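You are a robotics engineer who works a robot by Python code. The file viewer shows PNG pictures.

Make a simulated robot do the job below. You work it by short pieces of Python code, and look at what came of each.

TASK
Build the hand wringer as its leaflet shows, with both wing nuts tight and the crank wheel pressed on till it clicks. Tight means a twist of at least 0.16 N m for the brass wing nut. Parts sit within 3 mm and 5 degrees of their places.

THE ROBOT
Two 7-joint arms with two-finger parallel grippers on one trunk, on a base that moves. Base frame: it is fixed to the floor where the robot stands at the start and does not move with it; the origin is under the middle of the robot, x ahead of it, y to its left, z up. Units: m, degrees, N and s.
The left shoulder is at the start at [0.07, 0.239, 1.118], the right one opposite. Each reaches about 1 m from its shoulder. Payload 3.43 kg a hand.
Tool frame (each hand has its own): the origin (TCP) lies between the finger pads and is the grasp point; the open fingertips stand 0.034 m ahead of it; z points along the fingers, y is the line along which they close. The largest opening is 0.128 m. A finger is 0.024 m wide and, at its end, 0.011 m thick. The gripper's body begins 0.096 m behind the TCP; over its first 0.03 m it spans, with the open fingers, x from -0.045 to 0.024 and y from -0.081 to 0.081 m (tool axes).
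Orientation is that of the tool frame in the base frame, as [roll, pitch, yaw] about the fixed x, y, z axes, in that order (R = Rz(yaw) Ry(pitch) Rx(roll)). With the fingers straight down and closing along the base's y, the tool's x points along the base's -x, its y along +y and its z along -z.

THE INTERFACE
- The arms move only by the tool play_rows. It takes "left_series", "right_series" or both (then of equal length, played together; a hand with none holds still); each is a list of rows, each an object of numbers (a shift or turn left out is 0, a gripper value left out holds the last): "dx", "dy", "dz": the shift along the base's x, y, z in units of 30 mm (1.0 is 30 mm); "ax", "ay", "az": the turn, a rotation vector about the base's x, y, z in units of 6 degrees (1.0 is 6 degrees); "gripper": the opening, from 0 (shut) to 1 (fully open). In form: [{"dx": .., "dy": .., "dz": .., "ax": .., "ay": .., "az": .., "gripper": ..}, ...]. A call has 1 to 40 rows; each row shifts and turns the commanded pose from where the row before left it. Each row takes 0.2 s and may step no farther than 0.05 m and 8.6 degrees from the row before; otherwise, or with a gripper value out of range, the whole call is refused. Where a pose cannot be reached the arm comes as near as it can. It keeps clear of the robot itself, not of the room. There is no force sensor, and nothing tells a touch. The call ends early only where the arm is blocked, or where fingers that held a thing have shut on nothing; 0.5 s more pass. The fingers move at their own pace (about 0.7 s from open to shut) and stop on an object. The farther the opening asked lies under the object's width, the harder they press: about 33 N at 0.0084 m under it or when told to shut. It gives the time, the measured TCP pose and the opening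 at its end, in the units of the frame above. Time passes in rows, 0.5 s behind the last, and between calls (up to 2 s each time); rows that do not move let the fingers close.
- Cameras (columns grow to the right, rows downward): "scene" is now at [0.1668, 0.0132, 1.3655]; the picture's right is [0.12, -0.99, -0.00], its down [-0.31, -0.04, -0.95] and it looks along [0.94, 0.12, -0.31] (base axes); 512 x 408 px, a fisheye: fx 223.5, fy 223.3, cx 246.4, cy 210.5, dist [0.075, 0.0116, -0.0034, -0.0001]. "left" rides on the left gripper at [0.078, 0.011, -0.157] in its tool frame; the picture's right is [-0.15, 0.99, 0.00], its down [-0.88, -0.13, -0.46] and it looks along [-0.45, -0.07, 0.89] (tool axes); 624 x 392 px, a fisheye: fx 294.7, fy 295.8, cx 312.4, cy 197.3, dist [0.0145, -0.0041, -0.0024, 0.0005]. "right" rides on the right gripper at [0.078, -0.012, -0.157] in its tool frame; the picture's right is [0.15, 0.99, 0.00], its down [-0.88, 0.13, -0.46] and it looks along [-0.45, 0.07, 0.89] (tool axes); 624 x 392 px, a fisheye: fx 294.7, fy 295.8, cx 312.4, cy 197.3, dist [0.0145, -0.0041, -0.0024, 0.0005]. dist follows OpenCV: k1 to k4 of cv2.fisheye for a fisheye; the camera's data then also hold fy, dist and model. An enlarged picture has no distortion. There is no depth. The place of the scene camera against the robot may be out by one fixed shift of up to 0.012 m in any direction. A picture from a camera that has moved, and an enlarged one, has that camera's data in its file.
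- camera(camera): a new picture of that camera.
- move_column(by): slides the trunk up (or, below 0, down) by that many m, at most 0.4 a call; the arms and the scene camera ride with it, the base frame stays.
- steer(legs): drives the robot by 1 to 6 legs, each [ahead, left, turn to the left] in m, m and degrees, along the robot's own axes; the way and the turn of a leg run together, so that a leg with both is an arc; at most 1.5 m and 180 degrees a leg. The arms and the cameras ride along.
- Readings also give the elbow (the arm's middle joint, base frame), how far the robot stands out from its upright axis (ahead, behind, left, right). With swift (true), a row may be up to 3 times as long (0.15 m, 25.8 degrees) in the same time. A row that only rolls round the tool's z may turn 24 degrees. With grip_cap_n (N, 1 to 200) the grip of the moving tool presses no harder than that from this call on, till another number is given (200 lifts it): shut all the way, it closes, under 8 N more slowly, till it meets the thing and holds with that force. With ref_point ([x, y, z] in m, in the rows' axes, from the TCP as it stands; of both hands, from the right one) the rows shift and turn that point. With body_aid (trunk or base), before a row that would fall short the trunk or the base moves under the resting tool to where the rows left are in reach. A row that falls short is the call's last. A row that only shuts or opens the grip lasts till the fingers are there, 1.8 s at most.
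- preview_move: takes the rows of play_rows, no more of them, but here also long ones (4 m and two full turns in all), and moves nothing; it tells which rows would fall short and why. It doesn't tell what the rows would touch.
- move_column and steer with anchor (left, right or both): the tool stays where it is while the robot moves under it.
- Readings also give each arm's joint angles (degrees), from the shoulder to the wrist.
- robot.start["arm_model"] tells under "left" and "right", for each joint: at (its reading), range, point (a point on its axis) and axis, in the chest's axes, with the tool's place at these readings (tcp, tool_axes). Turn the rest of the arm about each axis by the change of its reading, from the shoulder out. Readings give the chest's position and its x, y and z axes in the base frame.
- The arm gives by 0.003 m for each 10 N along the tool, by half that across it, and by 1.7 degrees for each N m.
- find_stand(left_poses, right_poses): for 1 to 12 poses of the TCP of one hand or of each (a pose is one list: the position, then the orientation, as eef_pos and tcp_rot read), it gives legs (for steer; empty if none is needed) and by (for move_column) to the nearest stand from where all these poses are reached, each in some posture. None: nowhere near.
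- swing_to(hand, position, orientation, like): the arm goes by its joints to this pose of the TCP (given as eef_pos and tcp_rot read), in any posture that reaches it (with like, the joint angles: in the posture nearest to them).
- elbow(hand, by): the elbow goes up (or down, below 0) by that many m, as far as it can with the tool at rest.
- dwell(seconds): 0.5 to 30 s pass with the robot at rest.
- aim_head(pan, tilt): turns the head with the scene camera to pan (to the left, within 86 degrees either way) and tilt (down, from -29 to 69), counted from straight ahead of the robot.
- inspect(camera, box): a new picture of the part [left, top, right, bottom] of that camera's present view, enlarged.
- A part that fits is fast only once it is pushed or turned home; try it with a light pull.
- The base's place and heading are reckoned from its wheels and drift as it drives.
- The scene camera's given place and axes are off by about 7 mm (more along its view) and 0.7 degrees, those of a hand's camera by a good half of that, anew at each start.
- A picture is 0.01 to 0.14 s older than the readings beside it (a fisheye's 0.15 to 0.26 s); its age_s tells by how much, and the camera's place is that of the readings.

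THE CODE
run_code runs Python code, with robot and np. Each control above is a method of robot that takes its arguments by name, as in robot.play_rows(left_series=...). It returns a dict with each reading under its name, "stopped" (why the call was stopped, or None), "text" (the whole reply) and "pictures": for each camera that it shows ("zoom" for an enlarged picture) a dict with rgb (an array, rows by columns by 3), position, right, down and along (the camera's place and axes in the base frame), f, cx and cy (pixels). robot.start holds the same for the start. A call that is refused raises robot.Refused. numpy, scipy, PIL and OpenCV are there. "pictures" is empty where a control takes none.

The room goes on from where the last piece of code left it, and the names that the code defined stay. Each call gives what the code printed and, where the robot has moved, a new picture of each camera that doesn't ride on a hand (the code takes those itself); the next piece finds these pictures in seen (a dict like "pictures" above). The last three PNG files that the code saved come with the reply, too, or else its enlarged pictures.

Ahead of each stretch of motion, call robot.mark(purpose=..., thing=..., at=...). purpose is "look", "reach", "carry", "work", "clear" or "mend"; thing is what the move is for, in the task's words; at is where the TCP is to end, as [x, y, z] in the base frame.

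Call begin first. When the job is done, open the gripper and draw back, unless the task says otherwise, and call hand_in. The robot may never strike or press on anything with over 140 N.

Request:
begin()

```text
The code runs in /workdir/runs/start0.
time_s: 0.0
left_eef_pos: [0.6378, 0.2164, 1.2094]
left_tcp_rot: [180.0, -0.1, -179.9]
left_gripper_width: 0.1279
left_joint angles: [116.6, 30.0, -82.8, 74.0, 107.9, -115.2, 49.5]
left_elbow: [0.4158, 0.4258, 1.2931]
right_eef_pos: [0.4212, -0.3099, 1.2604]
right_tcp_rot: [179.9, -0.1, -180.0]
right_gripper_width: 0.1278
right_joint angles: [139.7, 52.4, -92.6, 105.7, -48.3, 115.2, -117.7]
right_elbow: [0.2577, -0.5599, 1.3345]
trunk travel left (down, up): [-0.598, 0.342]
robot x, y, heading: [-0.0003, -0.0018, 0.0]
stands out: [0.696, 0.299, 0.504, 0.634]
chest position: [0.0045, -0.0004, 1.1177]
chest axes: [[1.0, 0.0, -0.0038], [0.0, 1.0, 0.0005], [0.0038, -0.0005, 1.0]]
head pan, tilt: [7.1, 18.1]
at 0 s; pictures: scene
```

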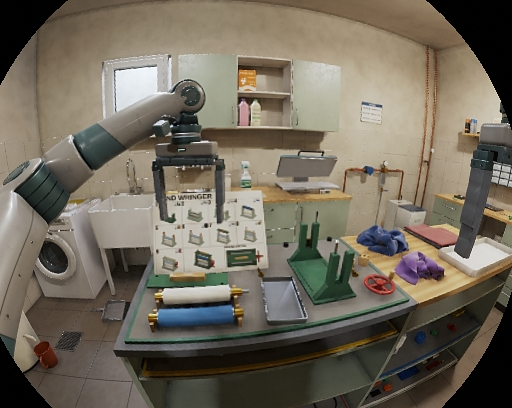

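```python
from PIL import Image
import json
def sv(p,name,scale=1):
    im=Image.fromarray(p['rgb'].astype(np.uint8))
    if scale!=1: im=im.resize((int(im.width*scale),int(im.height*scale)),Image.LANCZOS)
    im.save(name)
print(robot.start.keys())
print(robot.start['arm_model'])
r=robot.inspect(camera='scene',box=[145,180,275,285]); sv(r['pictures']['zoom'],'a.png'); print(r['text'])
print({k:(v if k!='rgb' else v.shape) for k,v in r['pictures']['zoom'].items()})
r=robot.camera(camera='left'); sv(r['pictures']['left'],'l.png',1.5)
print({k:(v if k!='rgb' else v.shape) for k,v in r['pictures']['left'].items()})
r=robot.camera(camera='right'); sv(r['pictures']['right'],'r.png',1.5)
```

```text
dict_keys(['stopped', 'text', 'time_s', 'left_eef_pos', 'left_tcp_rot', 'left_gripper_width', 'left_joint angles', 'left_elbow', 'right_eef_pos', 'right_tcp_rot', 'right_gripper_width', 'right_joint angles', 'right_elbow', 'trunk travel left (down, up)', 'robot x, y, heading', 'stands out', 'chest position', 'chest axes', 'head pan, tilt', 'pictures', 'arm_model'])
{'left': {'at': [116.58, 30.03, -82.84, 74.01, 107.94, -115.21, 49.49], 'range': [[-66.0, 170.0], [-23.0, 147.0], [-147.0, 147.0], [2.0, 144.0], [-164.0, 164.0], [-115.0, 115.0], [-172.0, 172.0]], 'point': [[0.0658, 0.1639, 0.0005], [0.0658, 0.24, 0.0005], [0.1651, 0.3044, 0.0506], [0.4095, 0.4265, 0.1785], [0.4933, 0.3758, 0.2341], [0.6271, 0.2184, 0.3325], [0.6275, 0.2184, 0.2775]], 'axis': [[0.0, -1.0, 0.0005], [-0.4509, 0.0005, 0.8926], [-0.7728, -0.5006, -0.3901], [0.503, -0.1083, -0.8575], [-0.5849, 0.6878, -0.43], [-0.7603, -0.6495, -0.0047], [-0.0065, 0.0004, 1.0]], 'slides': [False, False, False, False, False, False, False], 'tcp': [0.6287, 0.2183, 0.0965], 'tool_axes': [[-1.0, 0.0, -0.0065], [0.0, 1.0, -0.0004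], [0.0065, -0.0004, -1.0]]}, 'right': {'at': [139.68, 52.39, -92.6, 105.66, -48.33, 115.2, -117.72], 'range': [[-66.0, 170.0], [-23.0, 147.0], [-147.0, 147.0], [2.0, 144.0], [-164.0, 164.0], [-115.0, 115.0], [-172.0, 172.0]], 'point': [[0.0658, -0.1627, 0.0007], [0.0658, -0.2389, 0.0007], [0.1163, -0.3406, 0.0608], [0.252, -0.5582, 0.2197], [0.3142, -0.4914, 0.2856], [0.4099, -0.3081, 0.3836], [0.4102, -0.3081, 0.3286]], 'axis': [[0.0, -1.0, 0.0005], [0.7649, -0.0003, -0.6442], [0.3931, -0.7919, 0.4672], [-0.7409, 0.0281, 0.671], [0.4182, 0.8011, 0.4282], [-0.8852, 0.4652, -0.006], [0.0065, -0.0004, -1.0]], 'slides': [False, False, False, False, False, False, False], 'tcp': [0.4114, -0.3082, 0.1476], 'tool_axes': [[-1.0, 0.0001, -0.0065], [0.0001, 1.0, -0.0004], [0.0065, -0.0004, -1.0]]}}
3.66 times; it has an f, cx and cy of its own
{'position': array([0.1668, 0.0132, 1.3655]), 'right': array([ 0.1239, -0.9923, -0.001 ]), 'down': array([-0.3126, -0.0381, -0.9491]), 'along': array([ 0.9418,  0.1179, -0.3149]), 'f': 817.4, 'cx': 403.8, 'cy': 166.4, 'age_s': 0.194, 'rgb': (512, 512, 3)}
{'position': array([0.5598, 0.2287, 1.3646]), 'right': array([0.1471, 0.9891, 0.0011]), 'down': array([ 0.8802, -0.1314,  0.4559]), 'along': array([ 0.4512, -0.0661, -0.89  ]), 'f': 294.7, 'cx': 312.4, 'cy': 197.3, 'fy': 295.8, 'dist': array([ 0.0145, -0.0041, -0.0024,  0.0005]), 'model': 'fisheye', 'age_s': 0.187, 'rgb': (392, 624, 3)}
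at 0 s; pictures: a.png, l.png, r.png
```

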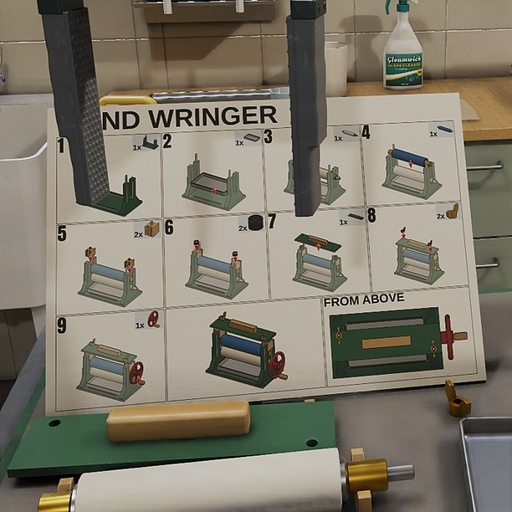

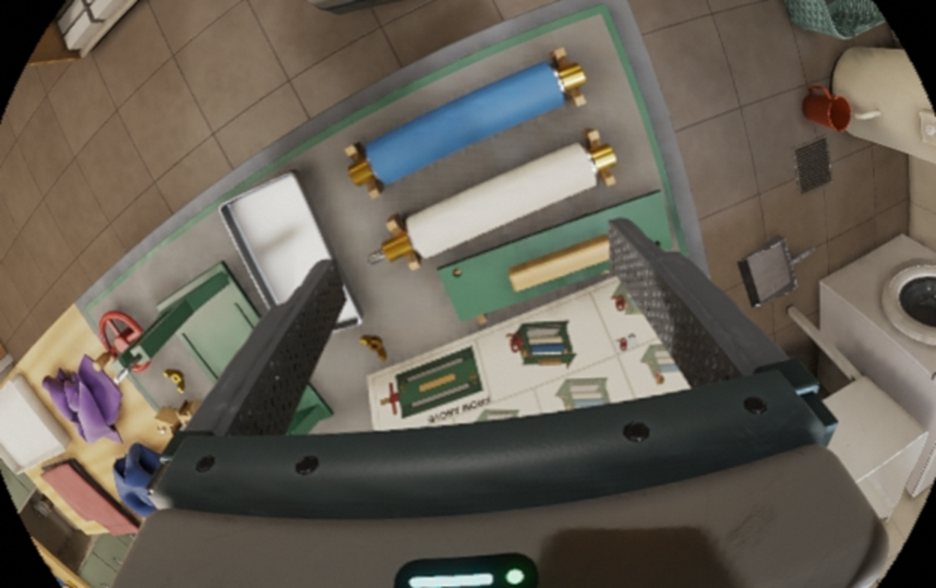

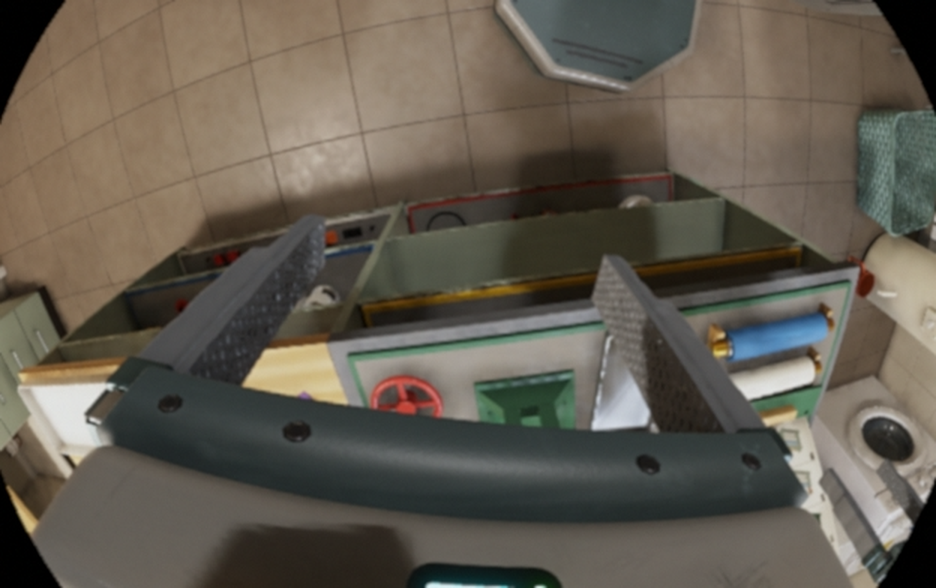

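```python
def zoom(cam,box,name=None,scale=2):
    r=robot.inspect(camera=cam,box=box); p=r['pictures']['zoom']
    if name: sv(p,name,scale)
    return p
zoom('scene',[152,195,212,255],'a.png'); zoom('scene',[208,195,268,255],'b.png'); zoom('scene',[180,230,270,290],'c.png')
```

```text
at 0 s; pictures: a.png, b.png, c.png
```

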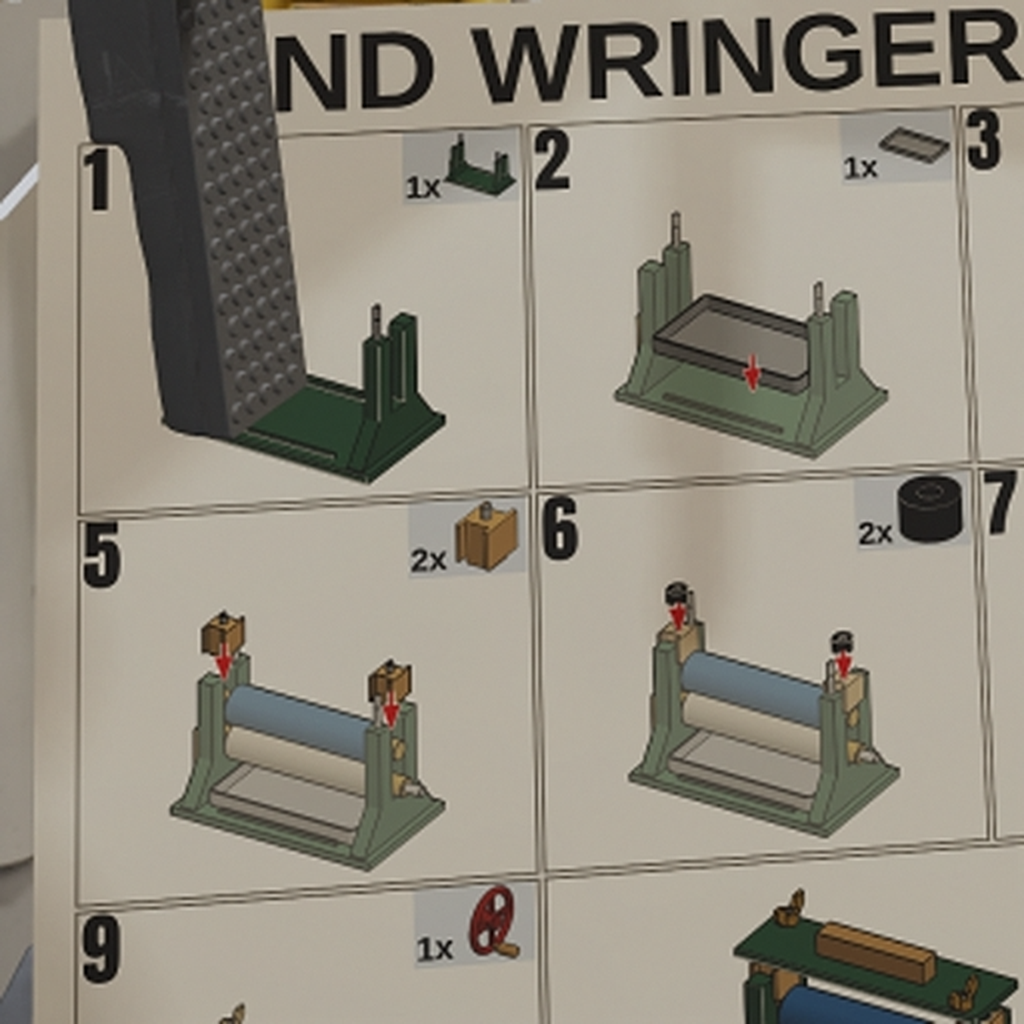

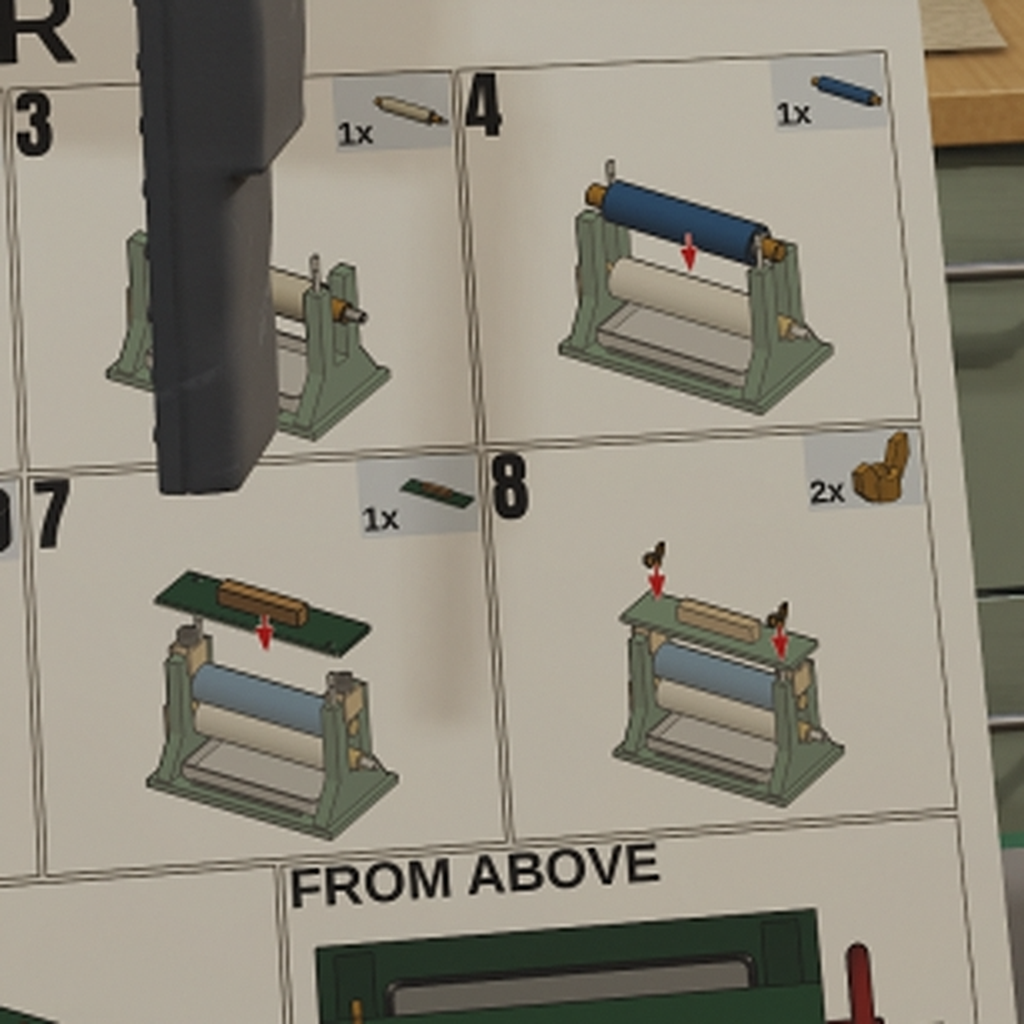

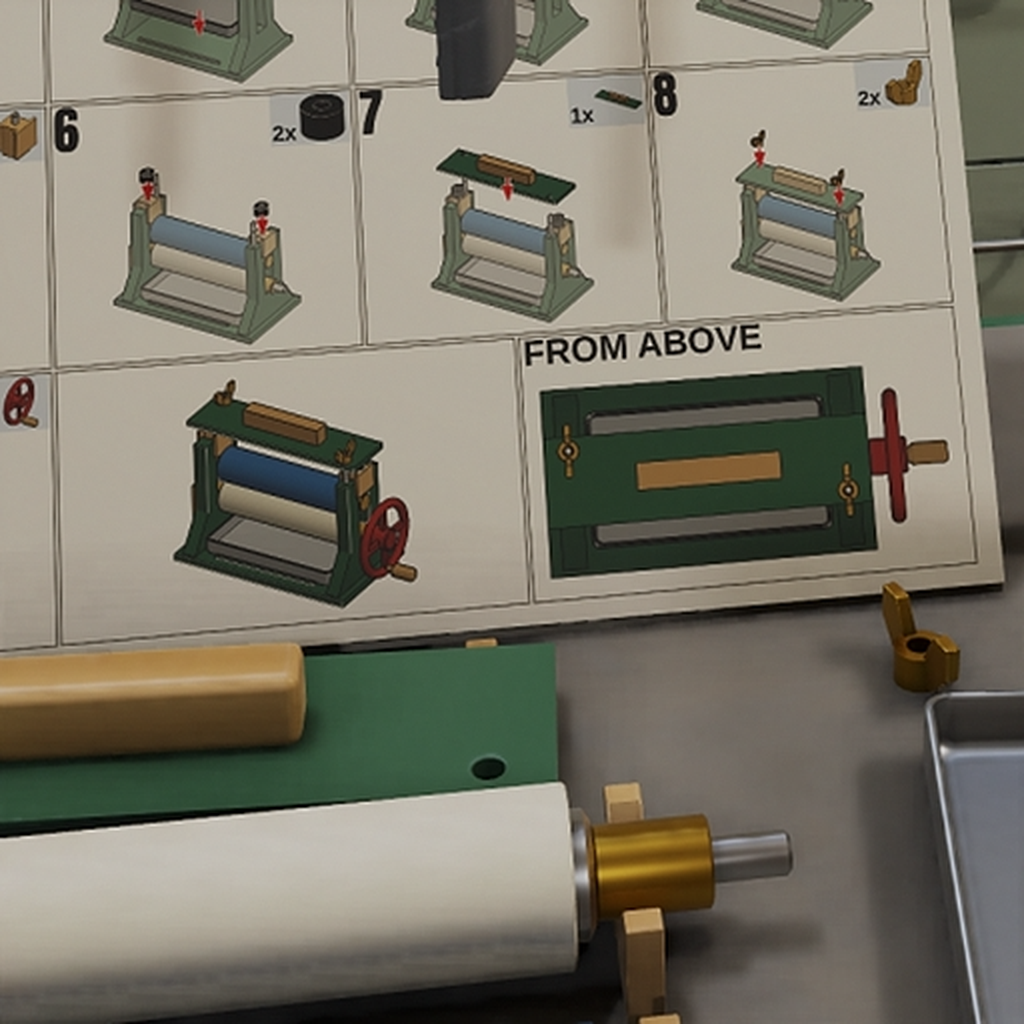

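```python
zoom('scene',[280,200,400,320],'a.png'); zoom('scene',[135,250,265,350],'b.png'); zoom('scene',[240,250,330,340],'c.png')
```

```text
at 0 s; pictures: a.png, b.png, c.png
```

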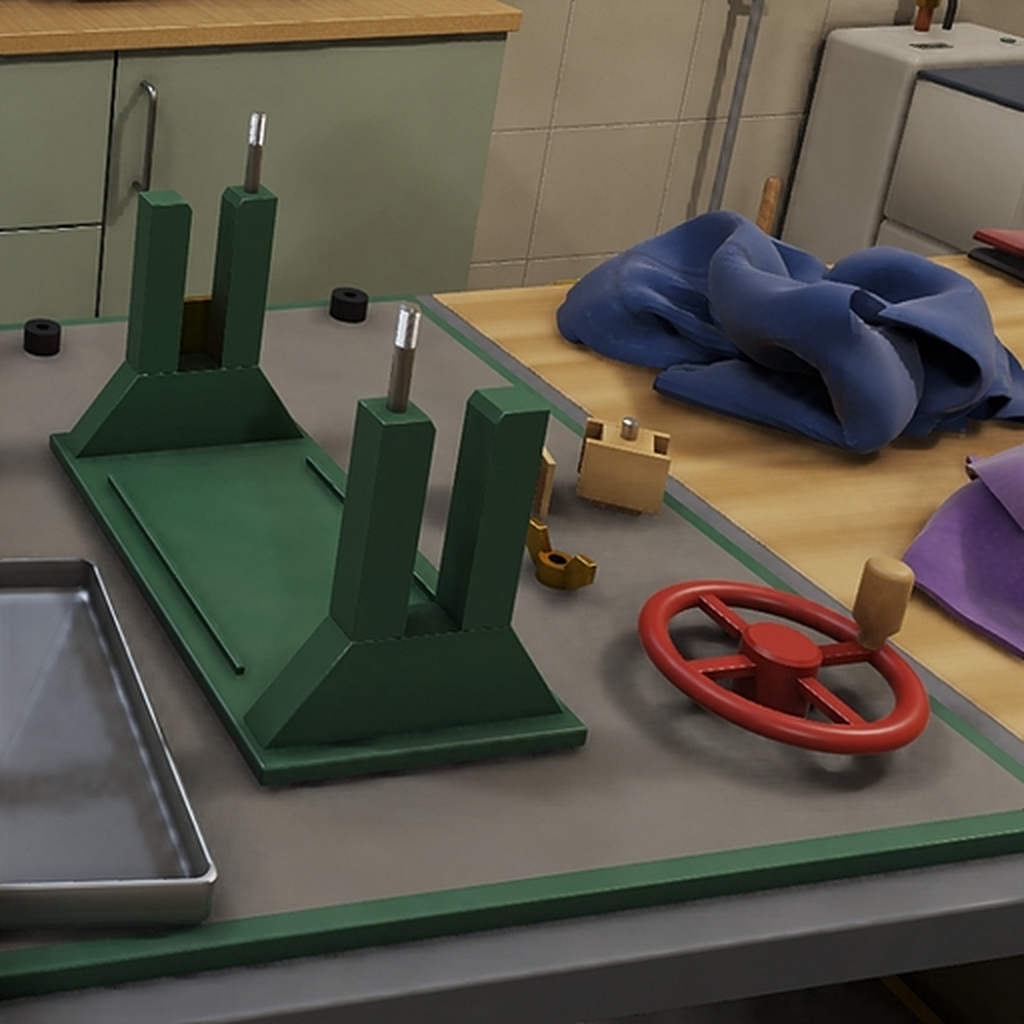

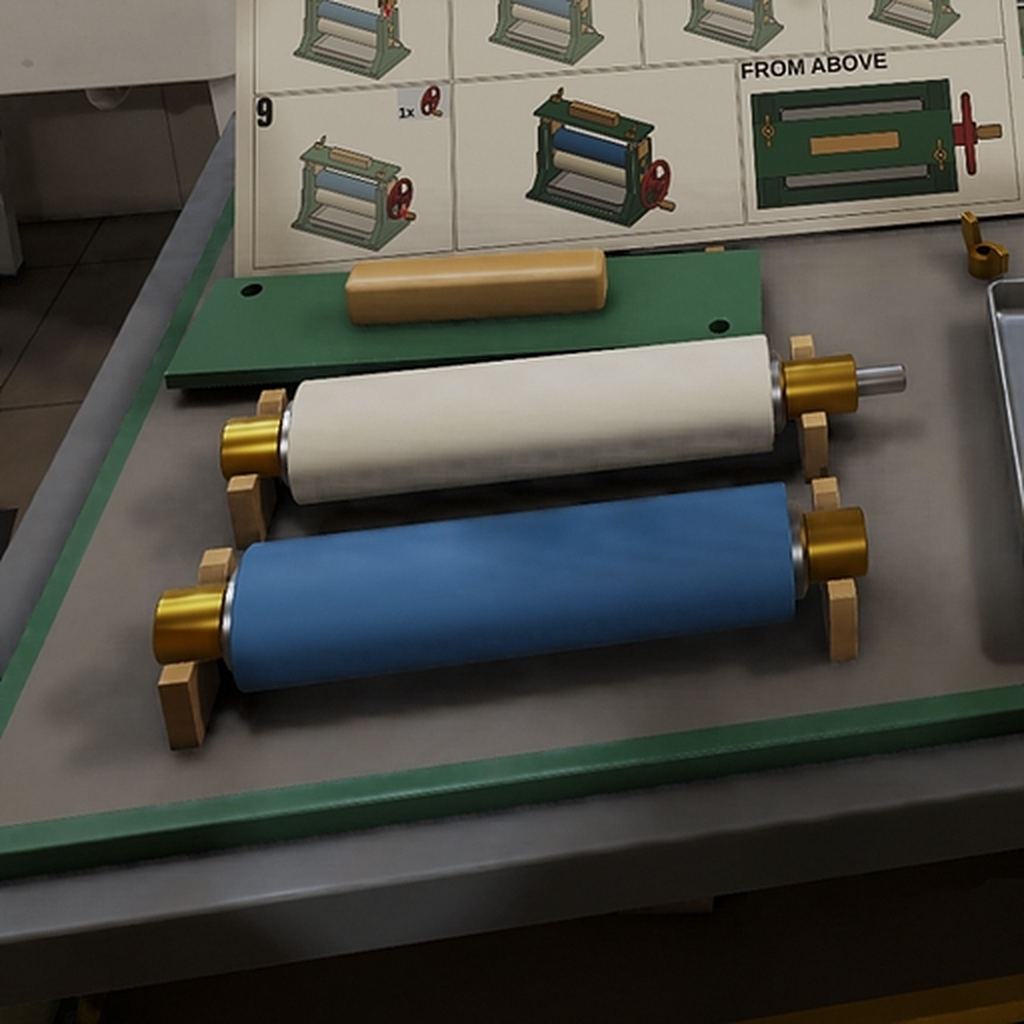

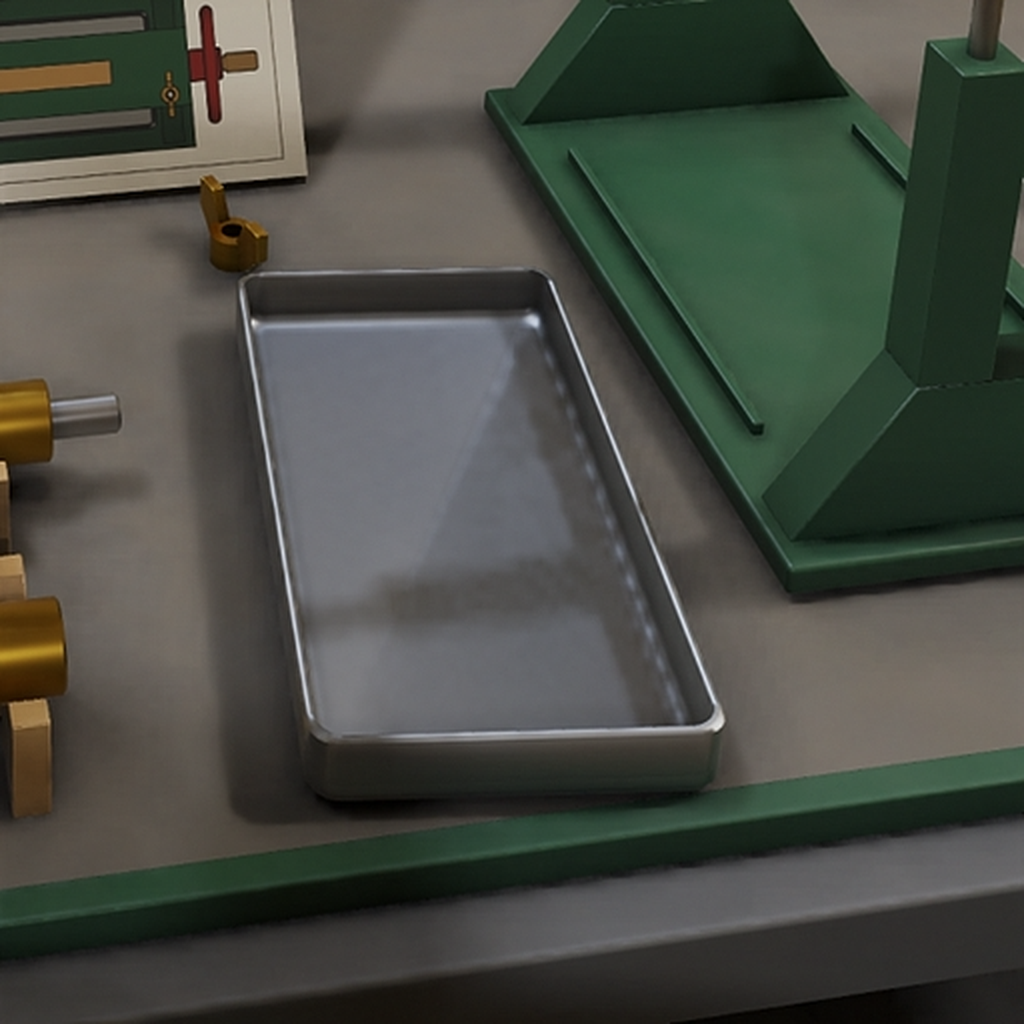

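```python
zoom('scene',[283,205,338,260],'a.png'); zoom('scene',[325,240,380,295],'b.png'); zoom('scene',[352,255,407,310],'c.png')
```

```text
at 0 s; pictures: a.png, b.png, c.png
```

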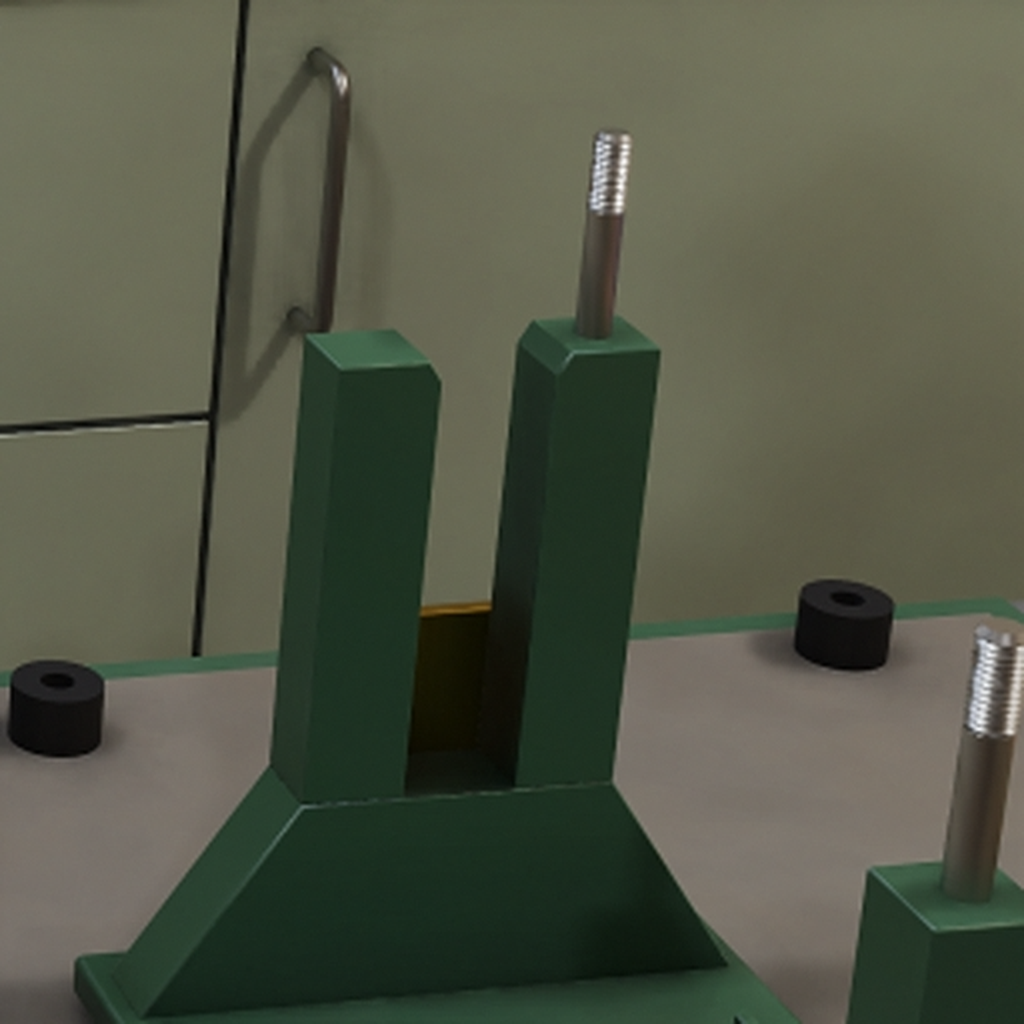

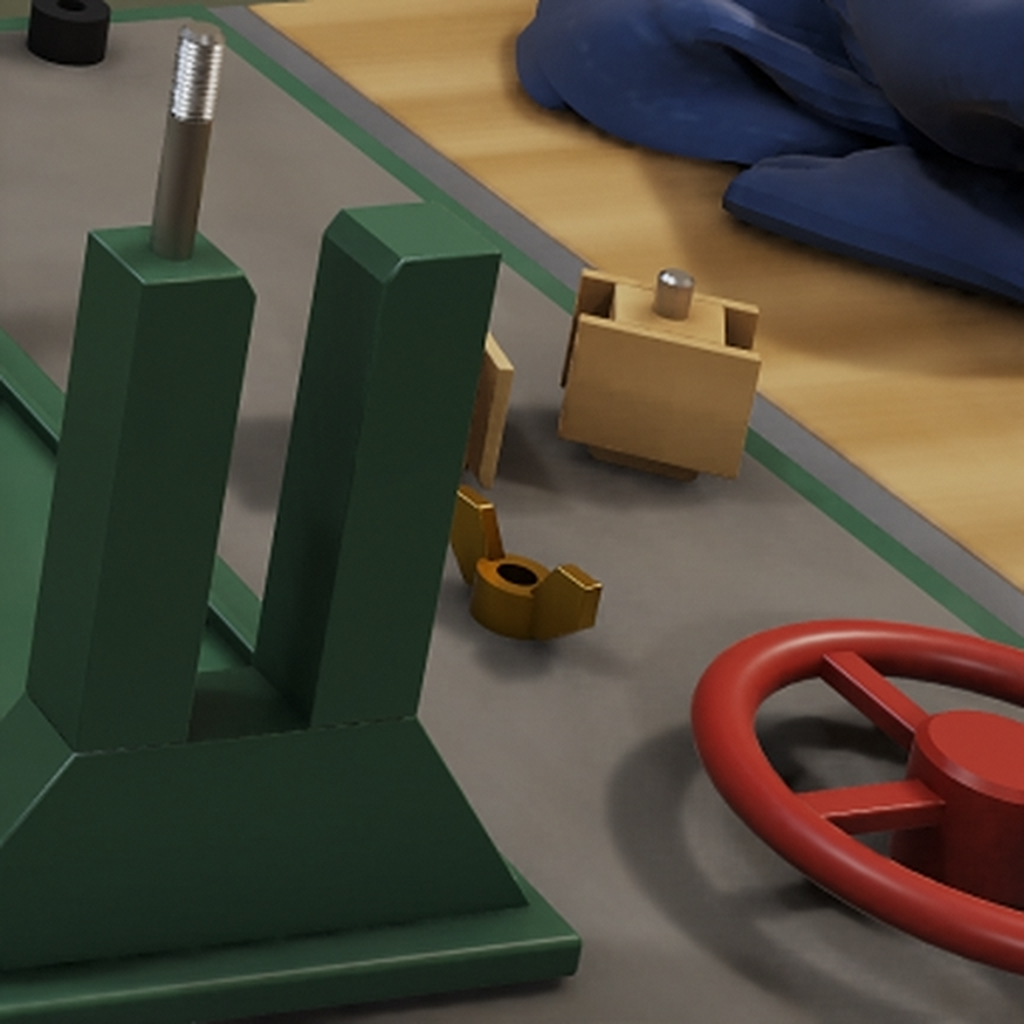

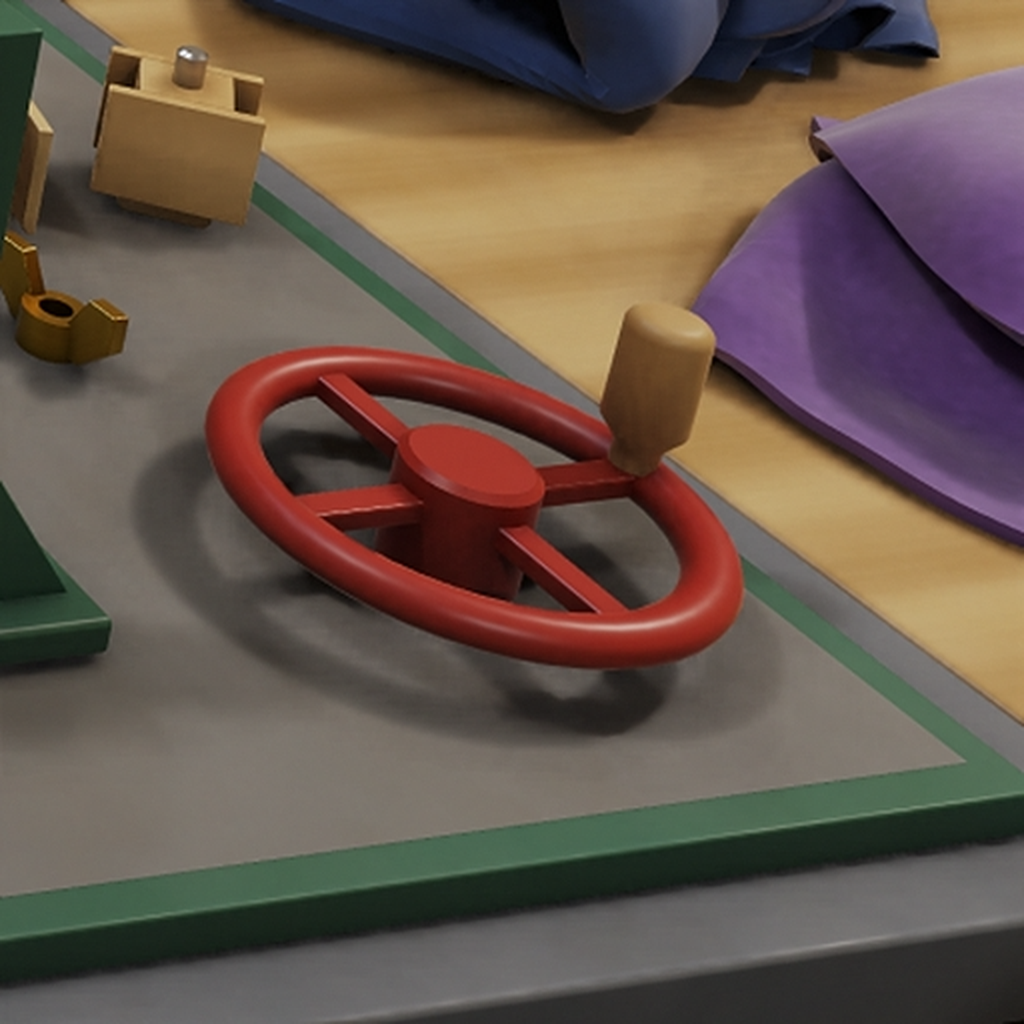

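```python
zoom('scene',[153,243,193,283],'a.png'); zoom('scene',[186,240,226,280],'b.png'); zoom('scene',[153,219,193,259],'c.png')
```

```text
at 0 s; pictures: a.png, b.png, c.png
```

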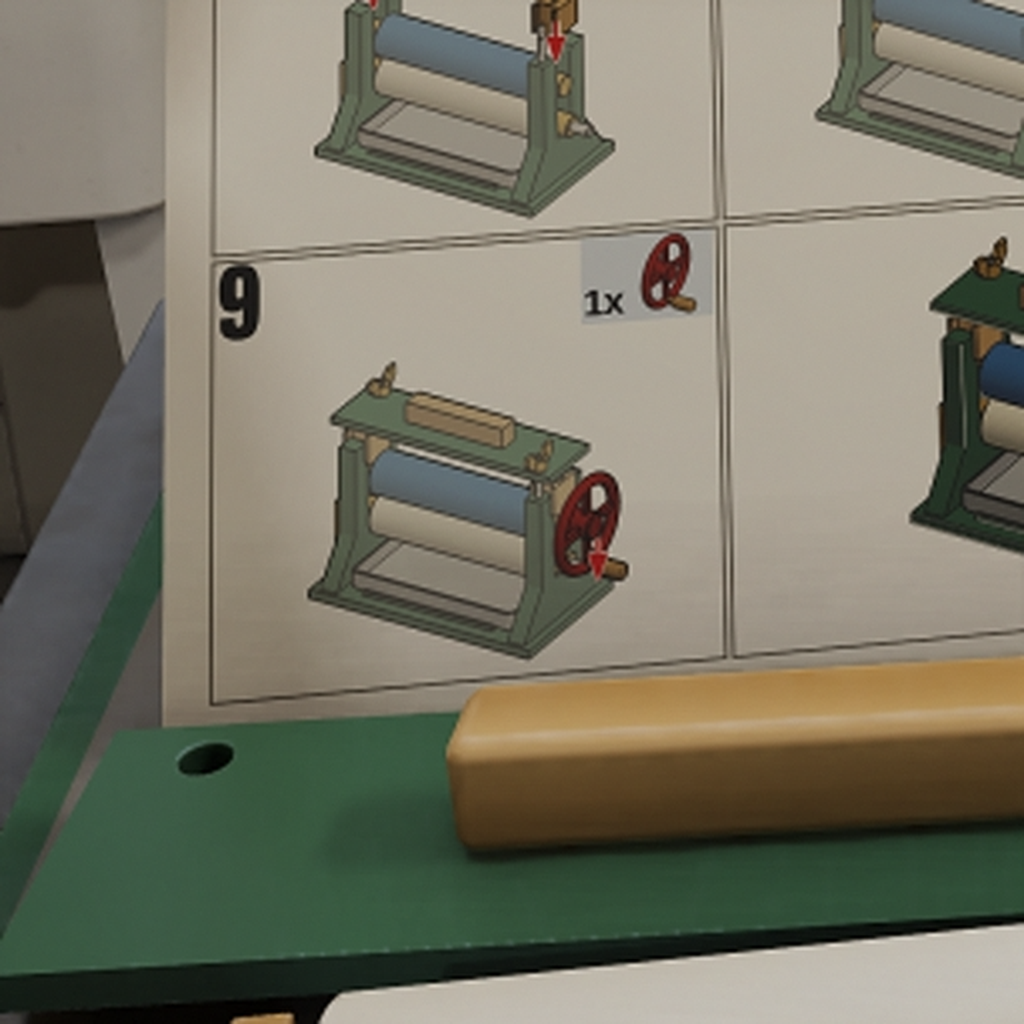

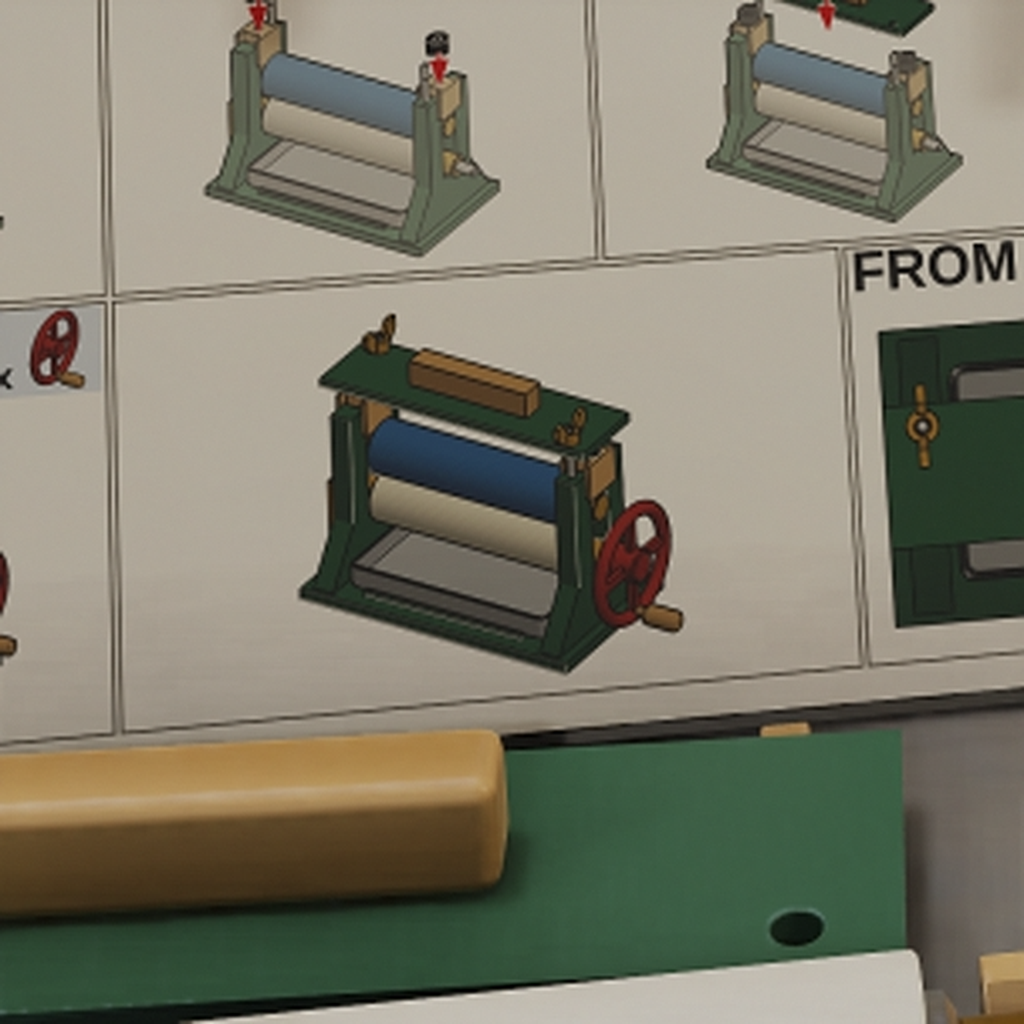

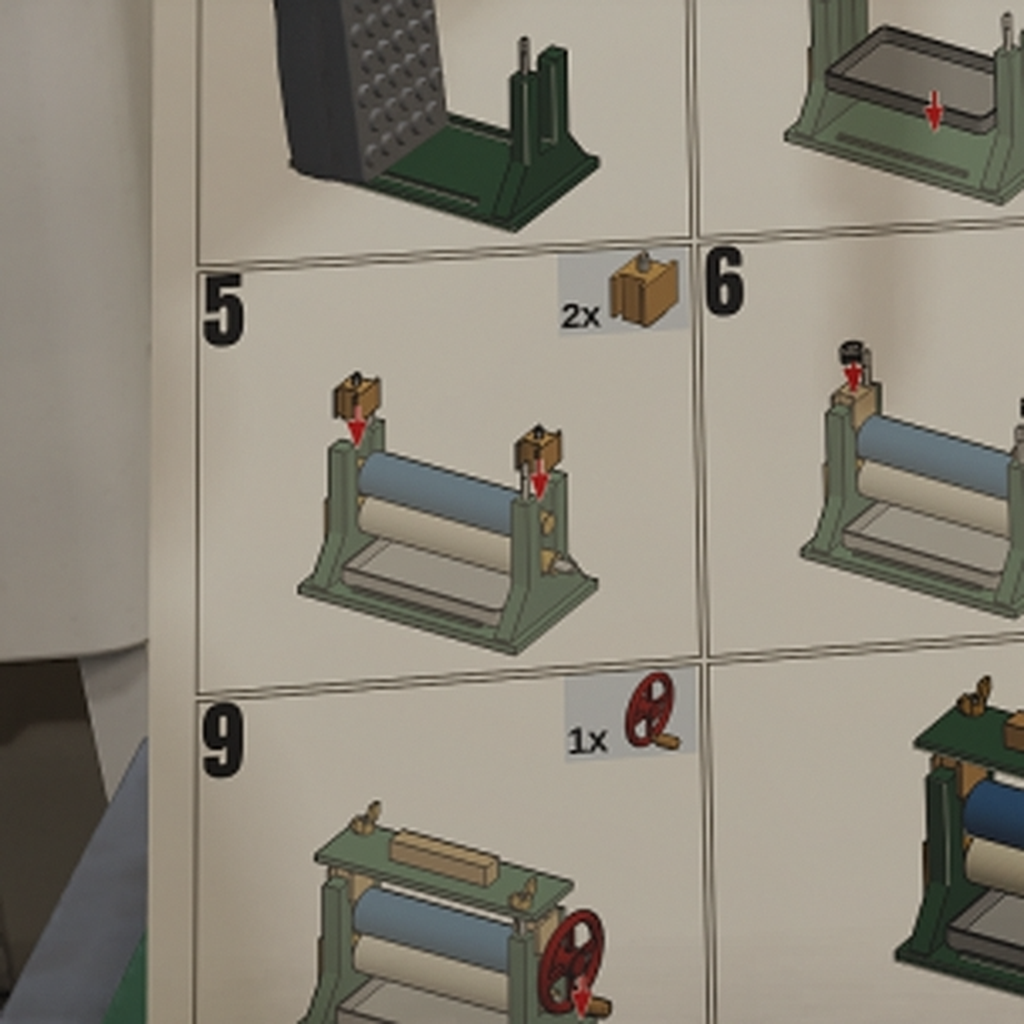

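```python
import cv2, pickle
from scipy.spatial.transform import Rotation as Rot
from scipy.optimize import least_squares
from PIL import ImageDraw
np.set_printoptions(precision=4,suppress=True,linewidth=160)
P={}
def Rc(p):
    M=np.array([p['right'],p['down'],p['along']],float).T
    U,_,Vt=np.linalg.svd(M); return U@Vt
def ray(p,u,v):
    s=p.get('s',1); u=(u+.5)/s-.5; v=(v+.5)/s-.5
    x=(u-p['cx'])/p['f']; y=(v-p['cy'])/p.get('fy',p['f'])
    if p.get('model')=='fisheye':
        td=np.hypot(x,y); k=p['dist']; t=td
        for _ in range(20): t=td/(1+k[0]*t**2+k[1]*t**4+k[2]*t**6+k[3]*t**8)
        d=np.array([x/td*np.sin(t),y/td*np.sin(t),np.cos(t)])
    else: d=np.array([x,y,1.]); d/=np.linalg.norm(d)
    return np.array(p['position'],float),Rc(p)@d
def proj(p,X):
    X=np.atleast_2d(X); c=(X-p['position'])@Rc(p)
    if p.get('model')=='fisheye':
        r=np.hypot(c[:,0],c[:,1])+1e-12; t=np.arctan2(r,c[:,2]); k=p['dist']
        td=t*(1+k[0]*t**2+k[1]*t**4+k[2]*t**6+k[3]*t**8); x=c[:,0]/r*td; y=c[:,1]/r*td
    else: x=c[:,0]/c[:,2]; y=c[:,1]/c[:,2]
    s=p.get('s',1)
    return (np.stack([x*p['f']+p['cx'],y*p.get('fy',p['f'])+p['cy']],1)+.5)*s-.5
def onz(p,u,v,z):
    o,d=ray(p,u,v); return o+d*(z-o[2])/d[2]
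def tri(*obs):
    A=np.zeros((3,3));b=np.zeros(3);rs=[]
    for n,u,v in obs:
        o,d=ray(P[n],u,v); M=np.eye(3)-np.outer(d,d); A+=M; b+=M@o; rs.append((o,M))
    X=np.linalg.solve(A,b); return X,[round(1000*np.linalg.norm(M@(X-o)),1) for o,M in rs]
def Z(name,cam,box,scale=2):
    r=robot.inspect(camera=cam,box=[int(round(b)) for b in box]); p=dict(r['pictures']['zoom']); p['s']=scale; p['cam']=cam
    p['st']={k:v for k,v in ST.items() if k not in('pictures','text')}
    P[name]=p; sv(p,name+'.png',scale); return p
def C(name,cam,scale=2):
    r=robot.camera(camera=cam); p=dict(r['pictures'][cam]); p['s']=scale; p['cam']=cam
    p['st']={k:v for k,v in ST.items() if k not in('pictures','text')}
    P[name]=p; sv(p,name+'.png',scale); return p
ST=dict(robot.start)
print(robot.camera(camera='left').keys())
Z('l0a','left',[50,150,260,300],1.6); Z('l0b','left',[140,95,330,255],1.6); Z('r0a','right',[230,205,440,300],1.6)
print(P['l0a']['rgb'].shape)
```

```text
dict_keys(['stopped', 'text', 'taken', 'pictures'])
(624, 624, 3)
at 0 s; pictures: l0a.png, l0b.png, r0a.png
```

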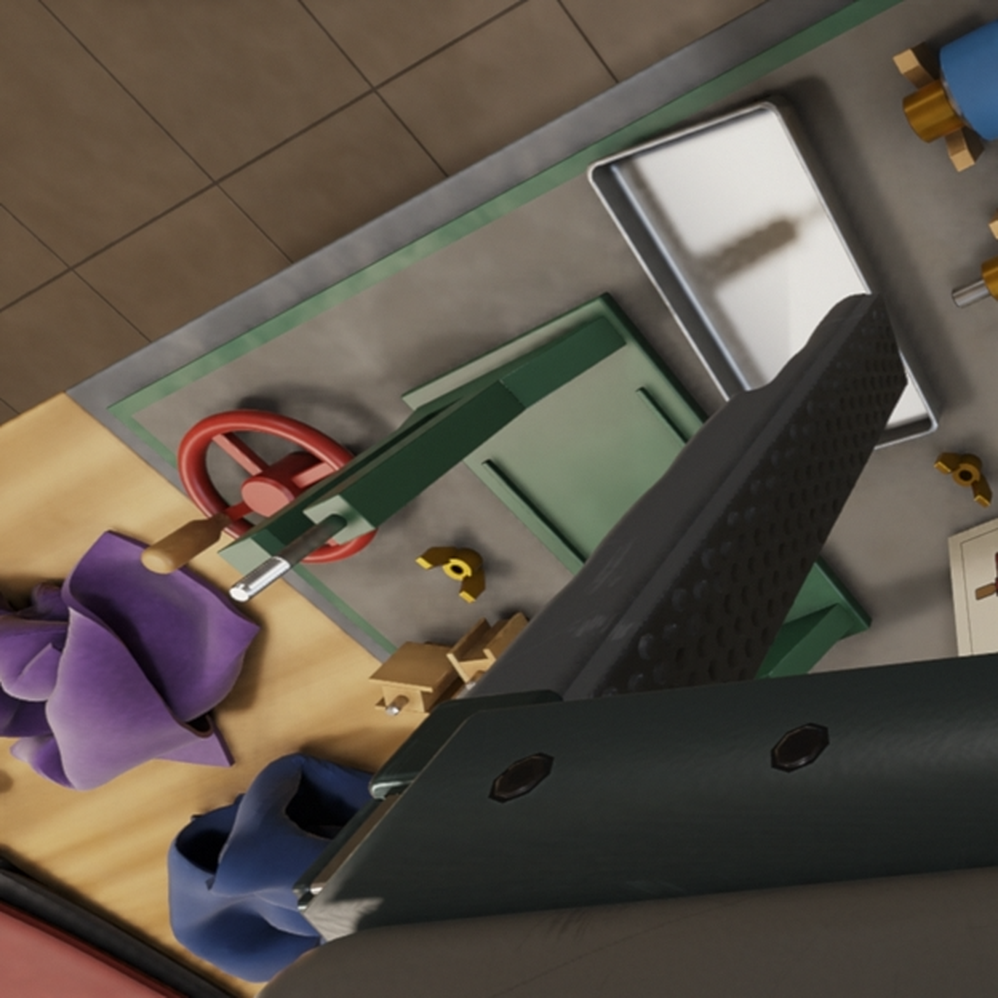

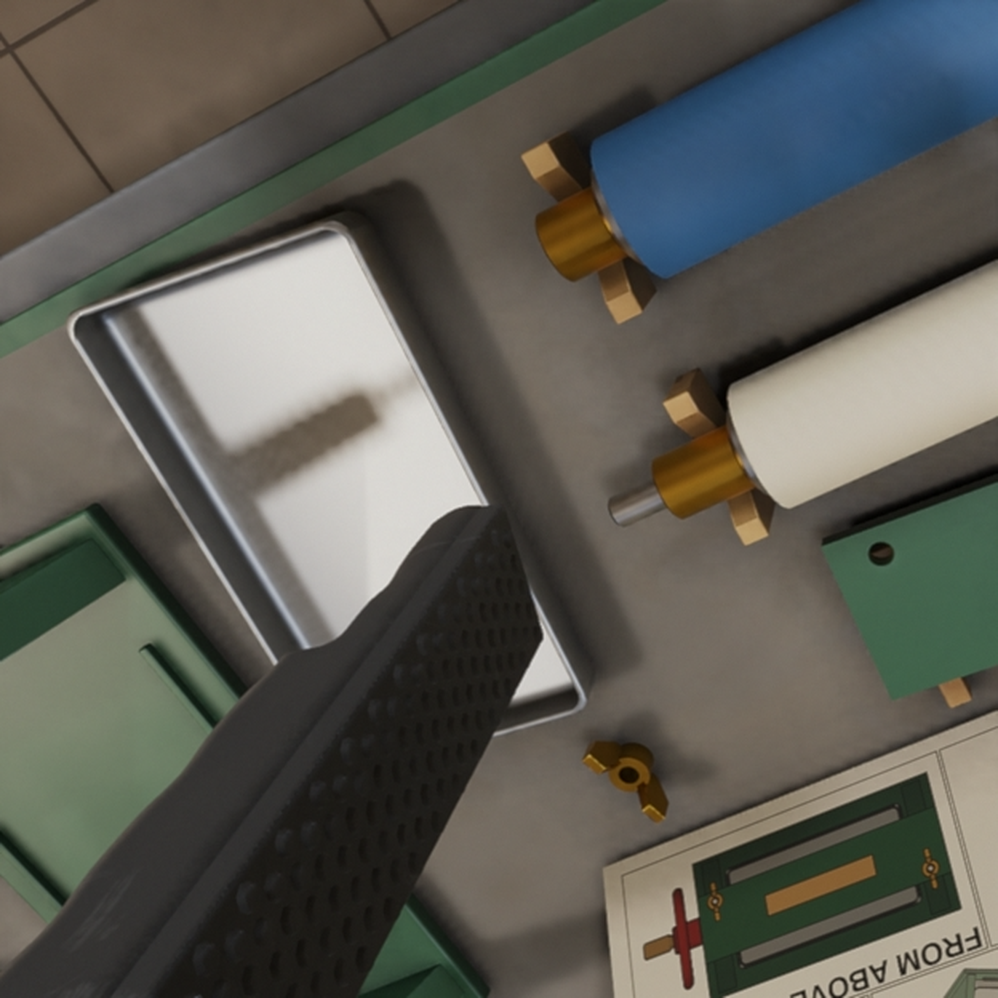

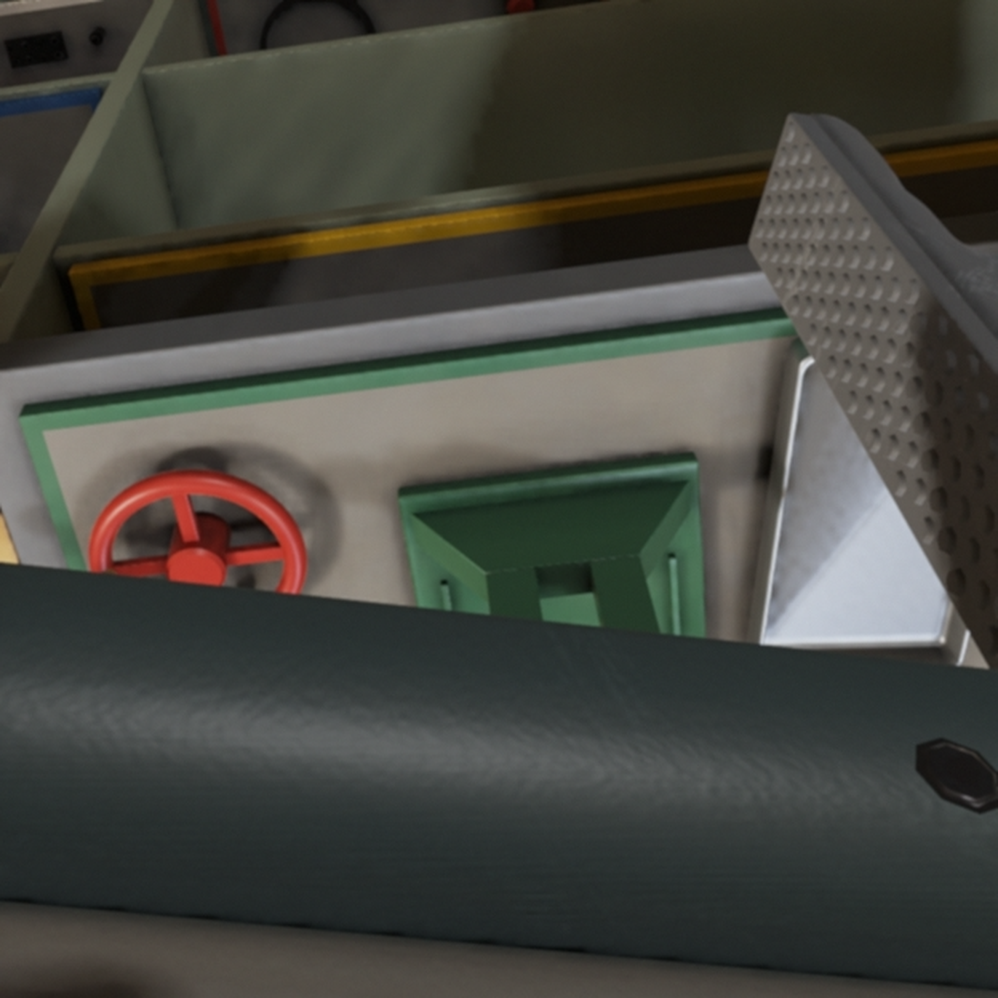

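```python
def Zq(name,cam,box,scale=2):
    r=robot.inspect(camera=cam,box=[int(round(b)) for b in box]); p=dict(r['pictures']['zoom']); p['s']=scale; p['cam']=cam
    p['st']={k:v for k,v in ST.items() if k not in('pictures','text')}
    P[name]=p; return p
Zq('s0a','scene',[280,200,400,320]); Zq('s0b','scene',[135,250,265,350]); Zq('s0c','scene',[240,250,330,340])
Zq('s0d','scene',[283,205,338,260]); Zq('s0e','scene',[325,240,380,295]); Zq('s0f','scene',[352,255,407,310])
print('base NL',tri(('s0a',264,769),('l0a',606,296),('r0a',697,460)))
print('base NR',tri(('s0a',586,727),('l0a',402,398),('r0a',399,495)))
print('base FL',tri(('s0a',50,436),('l0a',869,626)))
print('stud N',tri(('s0e',201,34),('l0a',238,594)))
print('nut R',tri(('s0e',517,574),('l0a',456,570)))
print('nut L',tri(('s0c',232,230),('l0b',628,775)))
print('hub',tri(('s0f',472,456),('l0a',263,495),('r0a',196,569)))
print('pin',tri(('s0e',677,277),('l0a',392,711)))
print('mat corner',tri(('s0f',965,762),('l0a',129,416),('r0a',43,431)))
print('shaft',tri(('s0c',120,412),('l0b',613,512)))
print('plate hole',tri(('s0b',719,326),('l0b',881,553)))
print('tray NR',tri(('s0c',718,722),('l0b',72,321),('r0a',803,361)))
print('tray NL',tri(('s0c',313,732),('l0b',341,226)))
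print('tray FL',tri(('s0c',243,277),('l0b',583,706)))
Z('l0c','left',[220,20,460,230],1.6)
```

```text
base NL (array([ 0.7031, -0.1165,  0.8973]), [np.float64(13.7), np.float64(8.1), np.float64(7.8)])
base NR (array([ 0.7445, -0.261 ,  0.8999]), [np.float64(13.9), np.float64(7.2), np.float64(8.4)])
base FL (array([ 0.9828, -0.0496,  0.8796]), [np.float64(7.4), np.float64(7.4)])
stud N (array([ 0.7469, -0.1748,  1.0899]), [np.float64(5.2), np.float64(5.2)])
nut R (array([ 0.8896, -0.3149,  0.8802]), [np.float64(5.8), np.float64(5.8)])
nut L (array([0.8628, 0.0527, 0.8851]), [np.float64(6.9), np.float64(6.9)])
hub (array([ 0.7862, -0.3569,  0.9221]), [np.float64(14.1), np.float64(7.5), np.float64(8.7)])
pin (array([ 0.9746, -0.3797,  0.9189]), [np.float64(6.0), np.float64(6.0)])
mat corner (array([ 0.7352, -0.4423,  0.8901]), [np.float64(15.1), np.float64(6.3), np.float64(10.4)])
shaft (array([0.736 , 0.0818, 0.9003]), [np.float64(6.7), np.float64(6.7)])
plate hole (array([0.77  , 0.1788, 0.8949]), [np.float64(6.8), np.float64(6.8)])
tray NR (array([ 0.6324, -0.0855,  0.9078]), [np.float64(11.8), np.float64(7.0), np.float64(7.3)])
tray NL (array([0.6194, 0.0151, 0.896 ]), [np.float64(5.7), np.float64(5.7)])
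tray FL (array([0.8208, 0.0462, 0.8945]), [np.float64(6.7), np.float64(6.7)])
at 0 s; pictures: l0c.png
```

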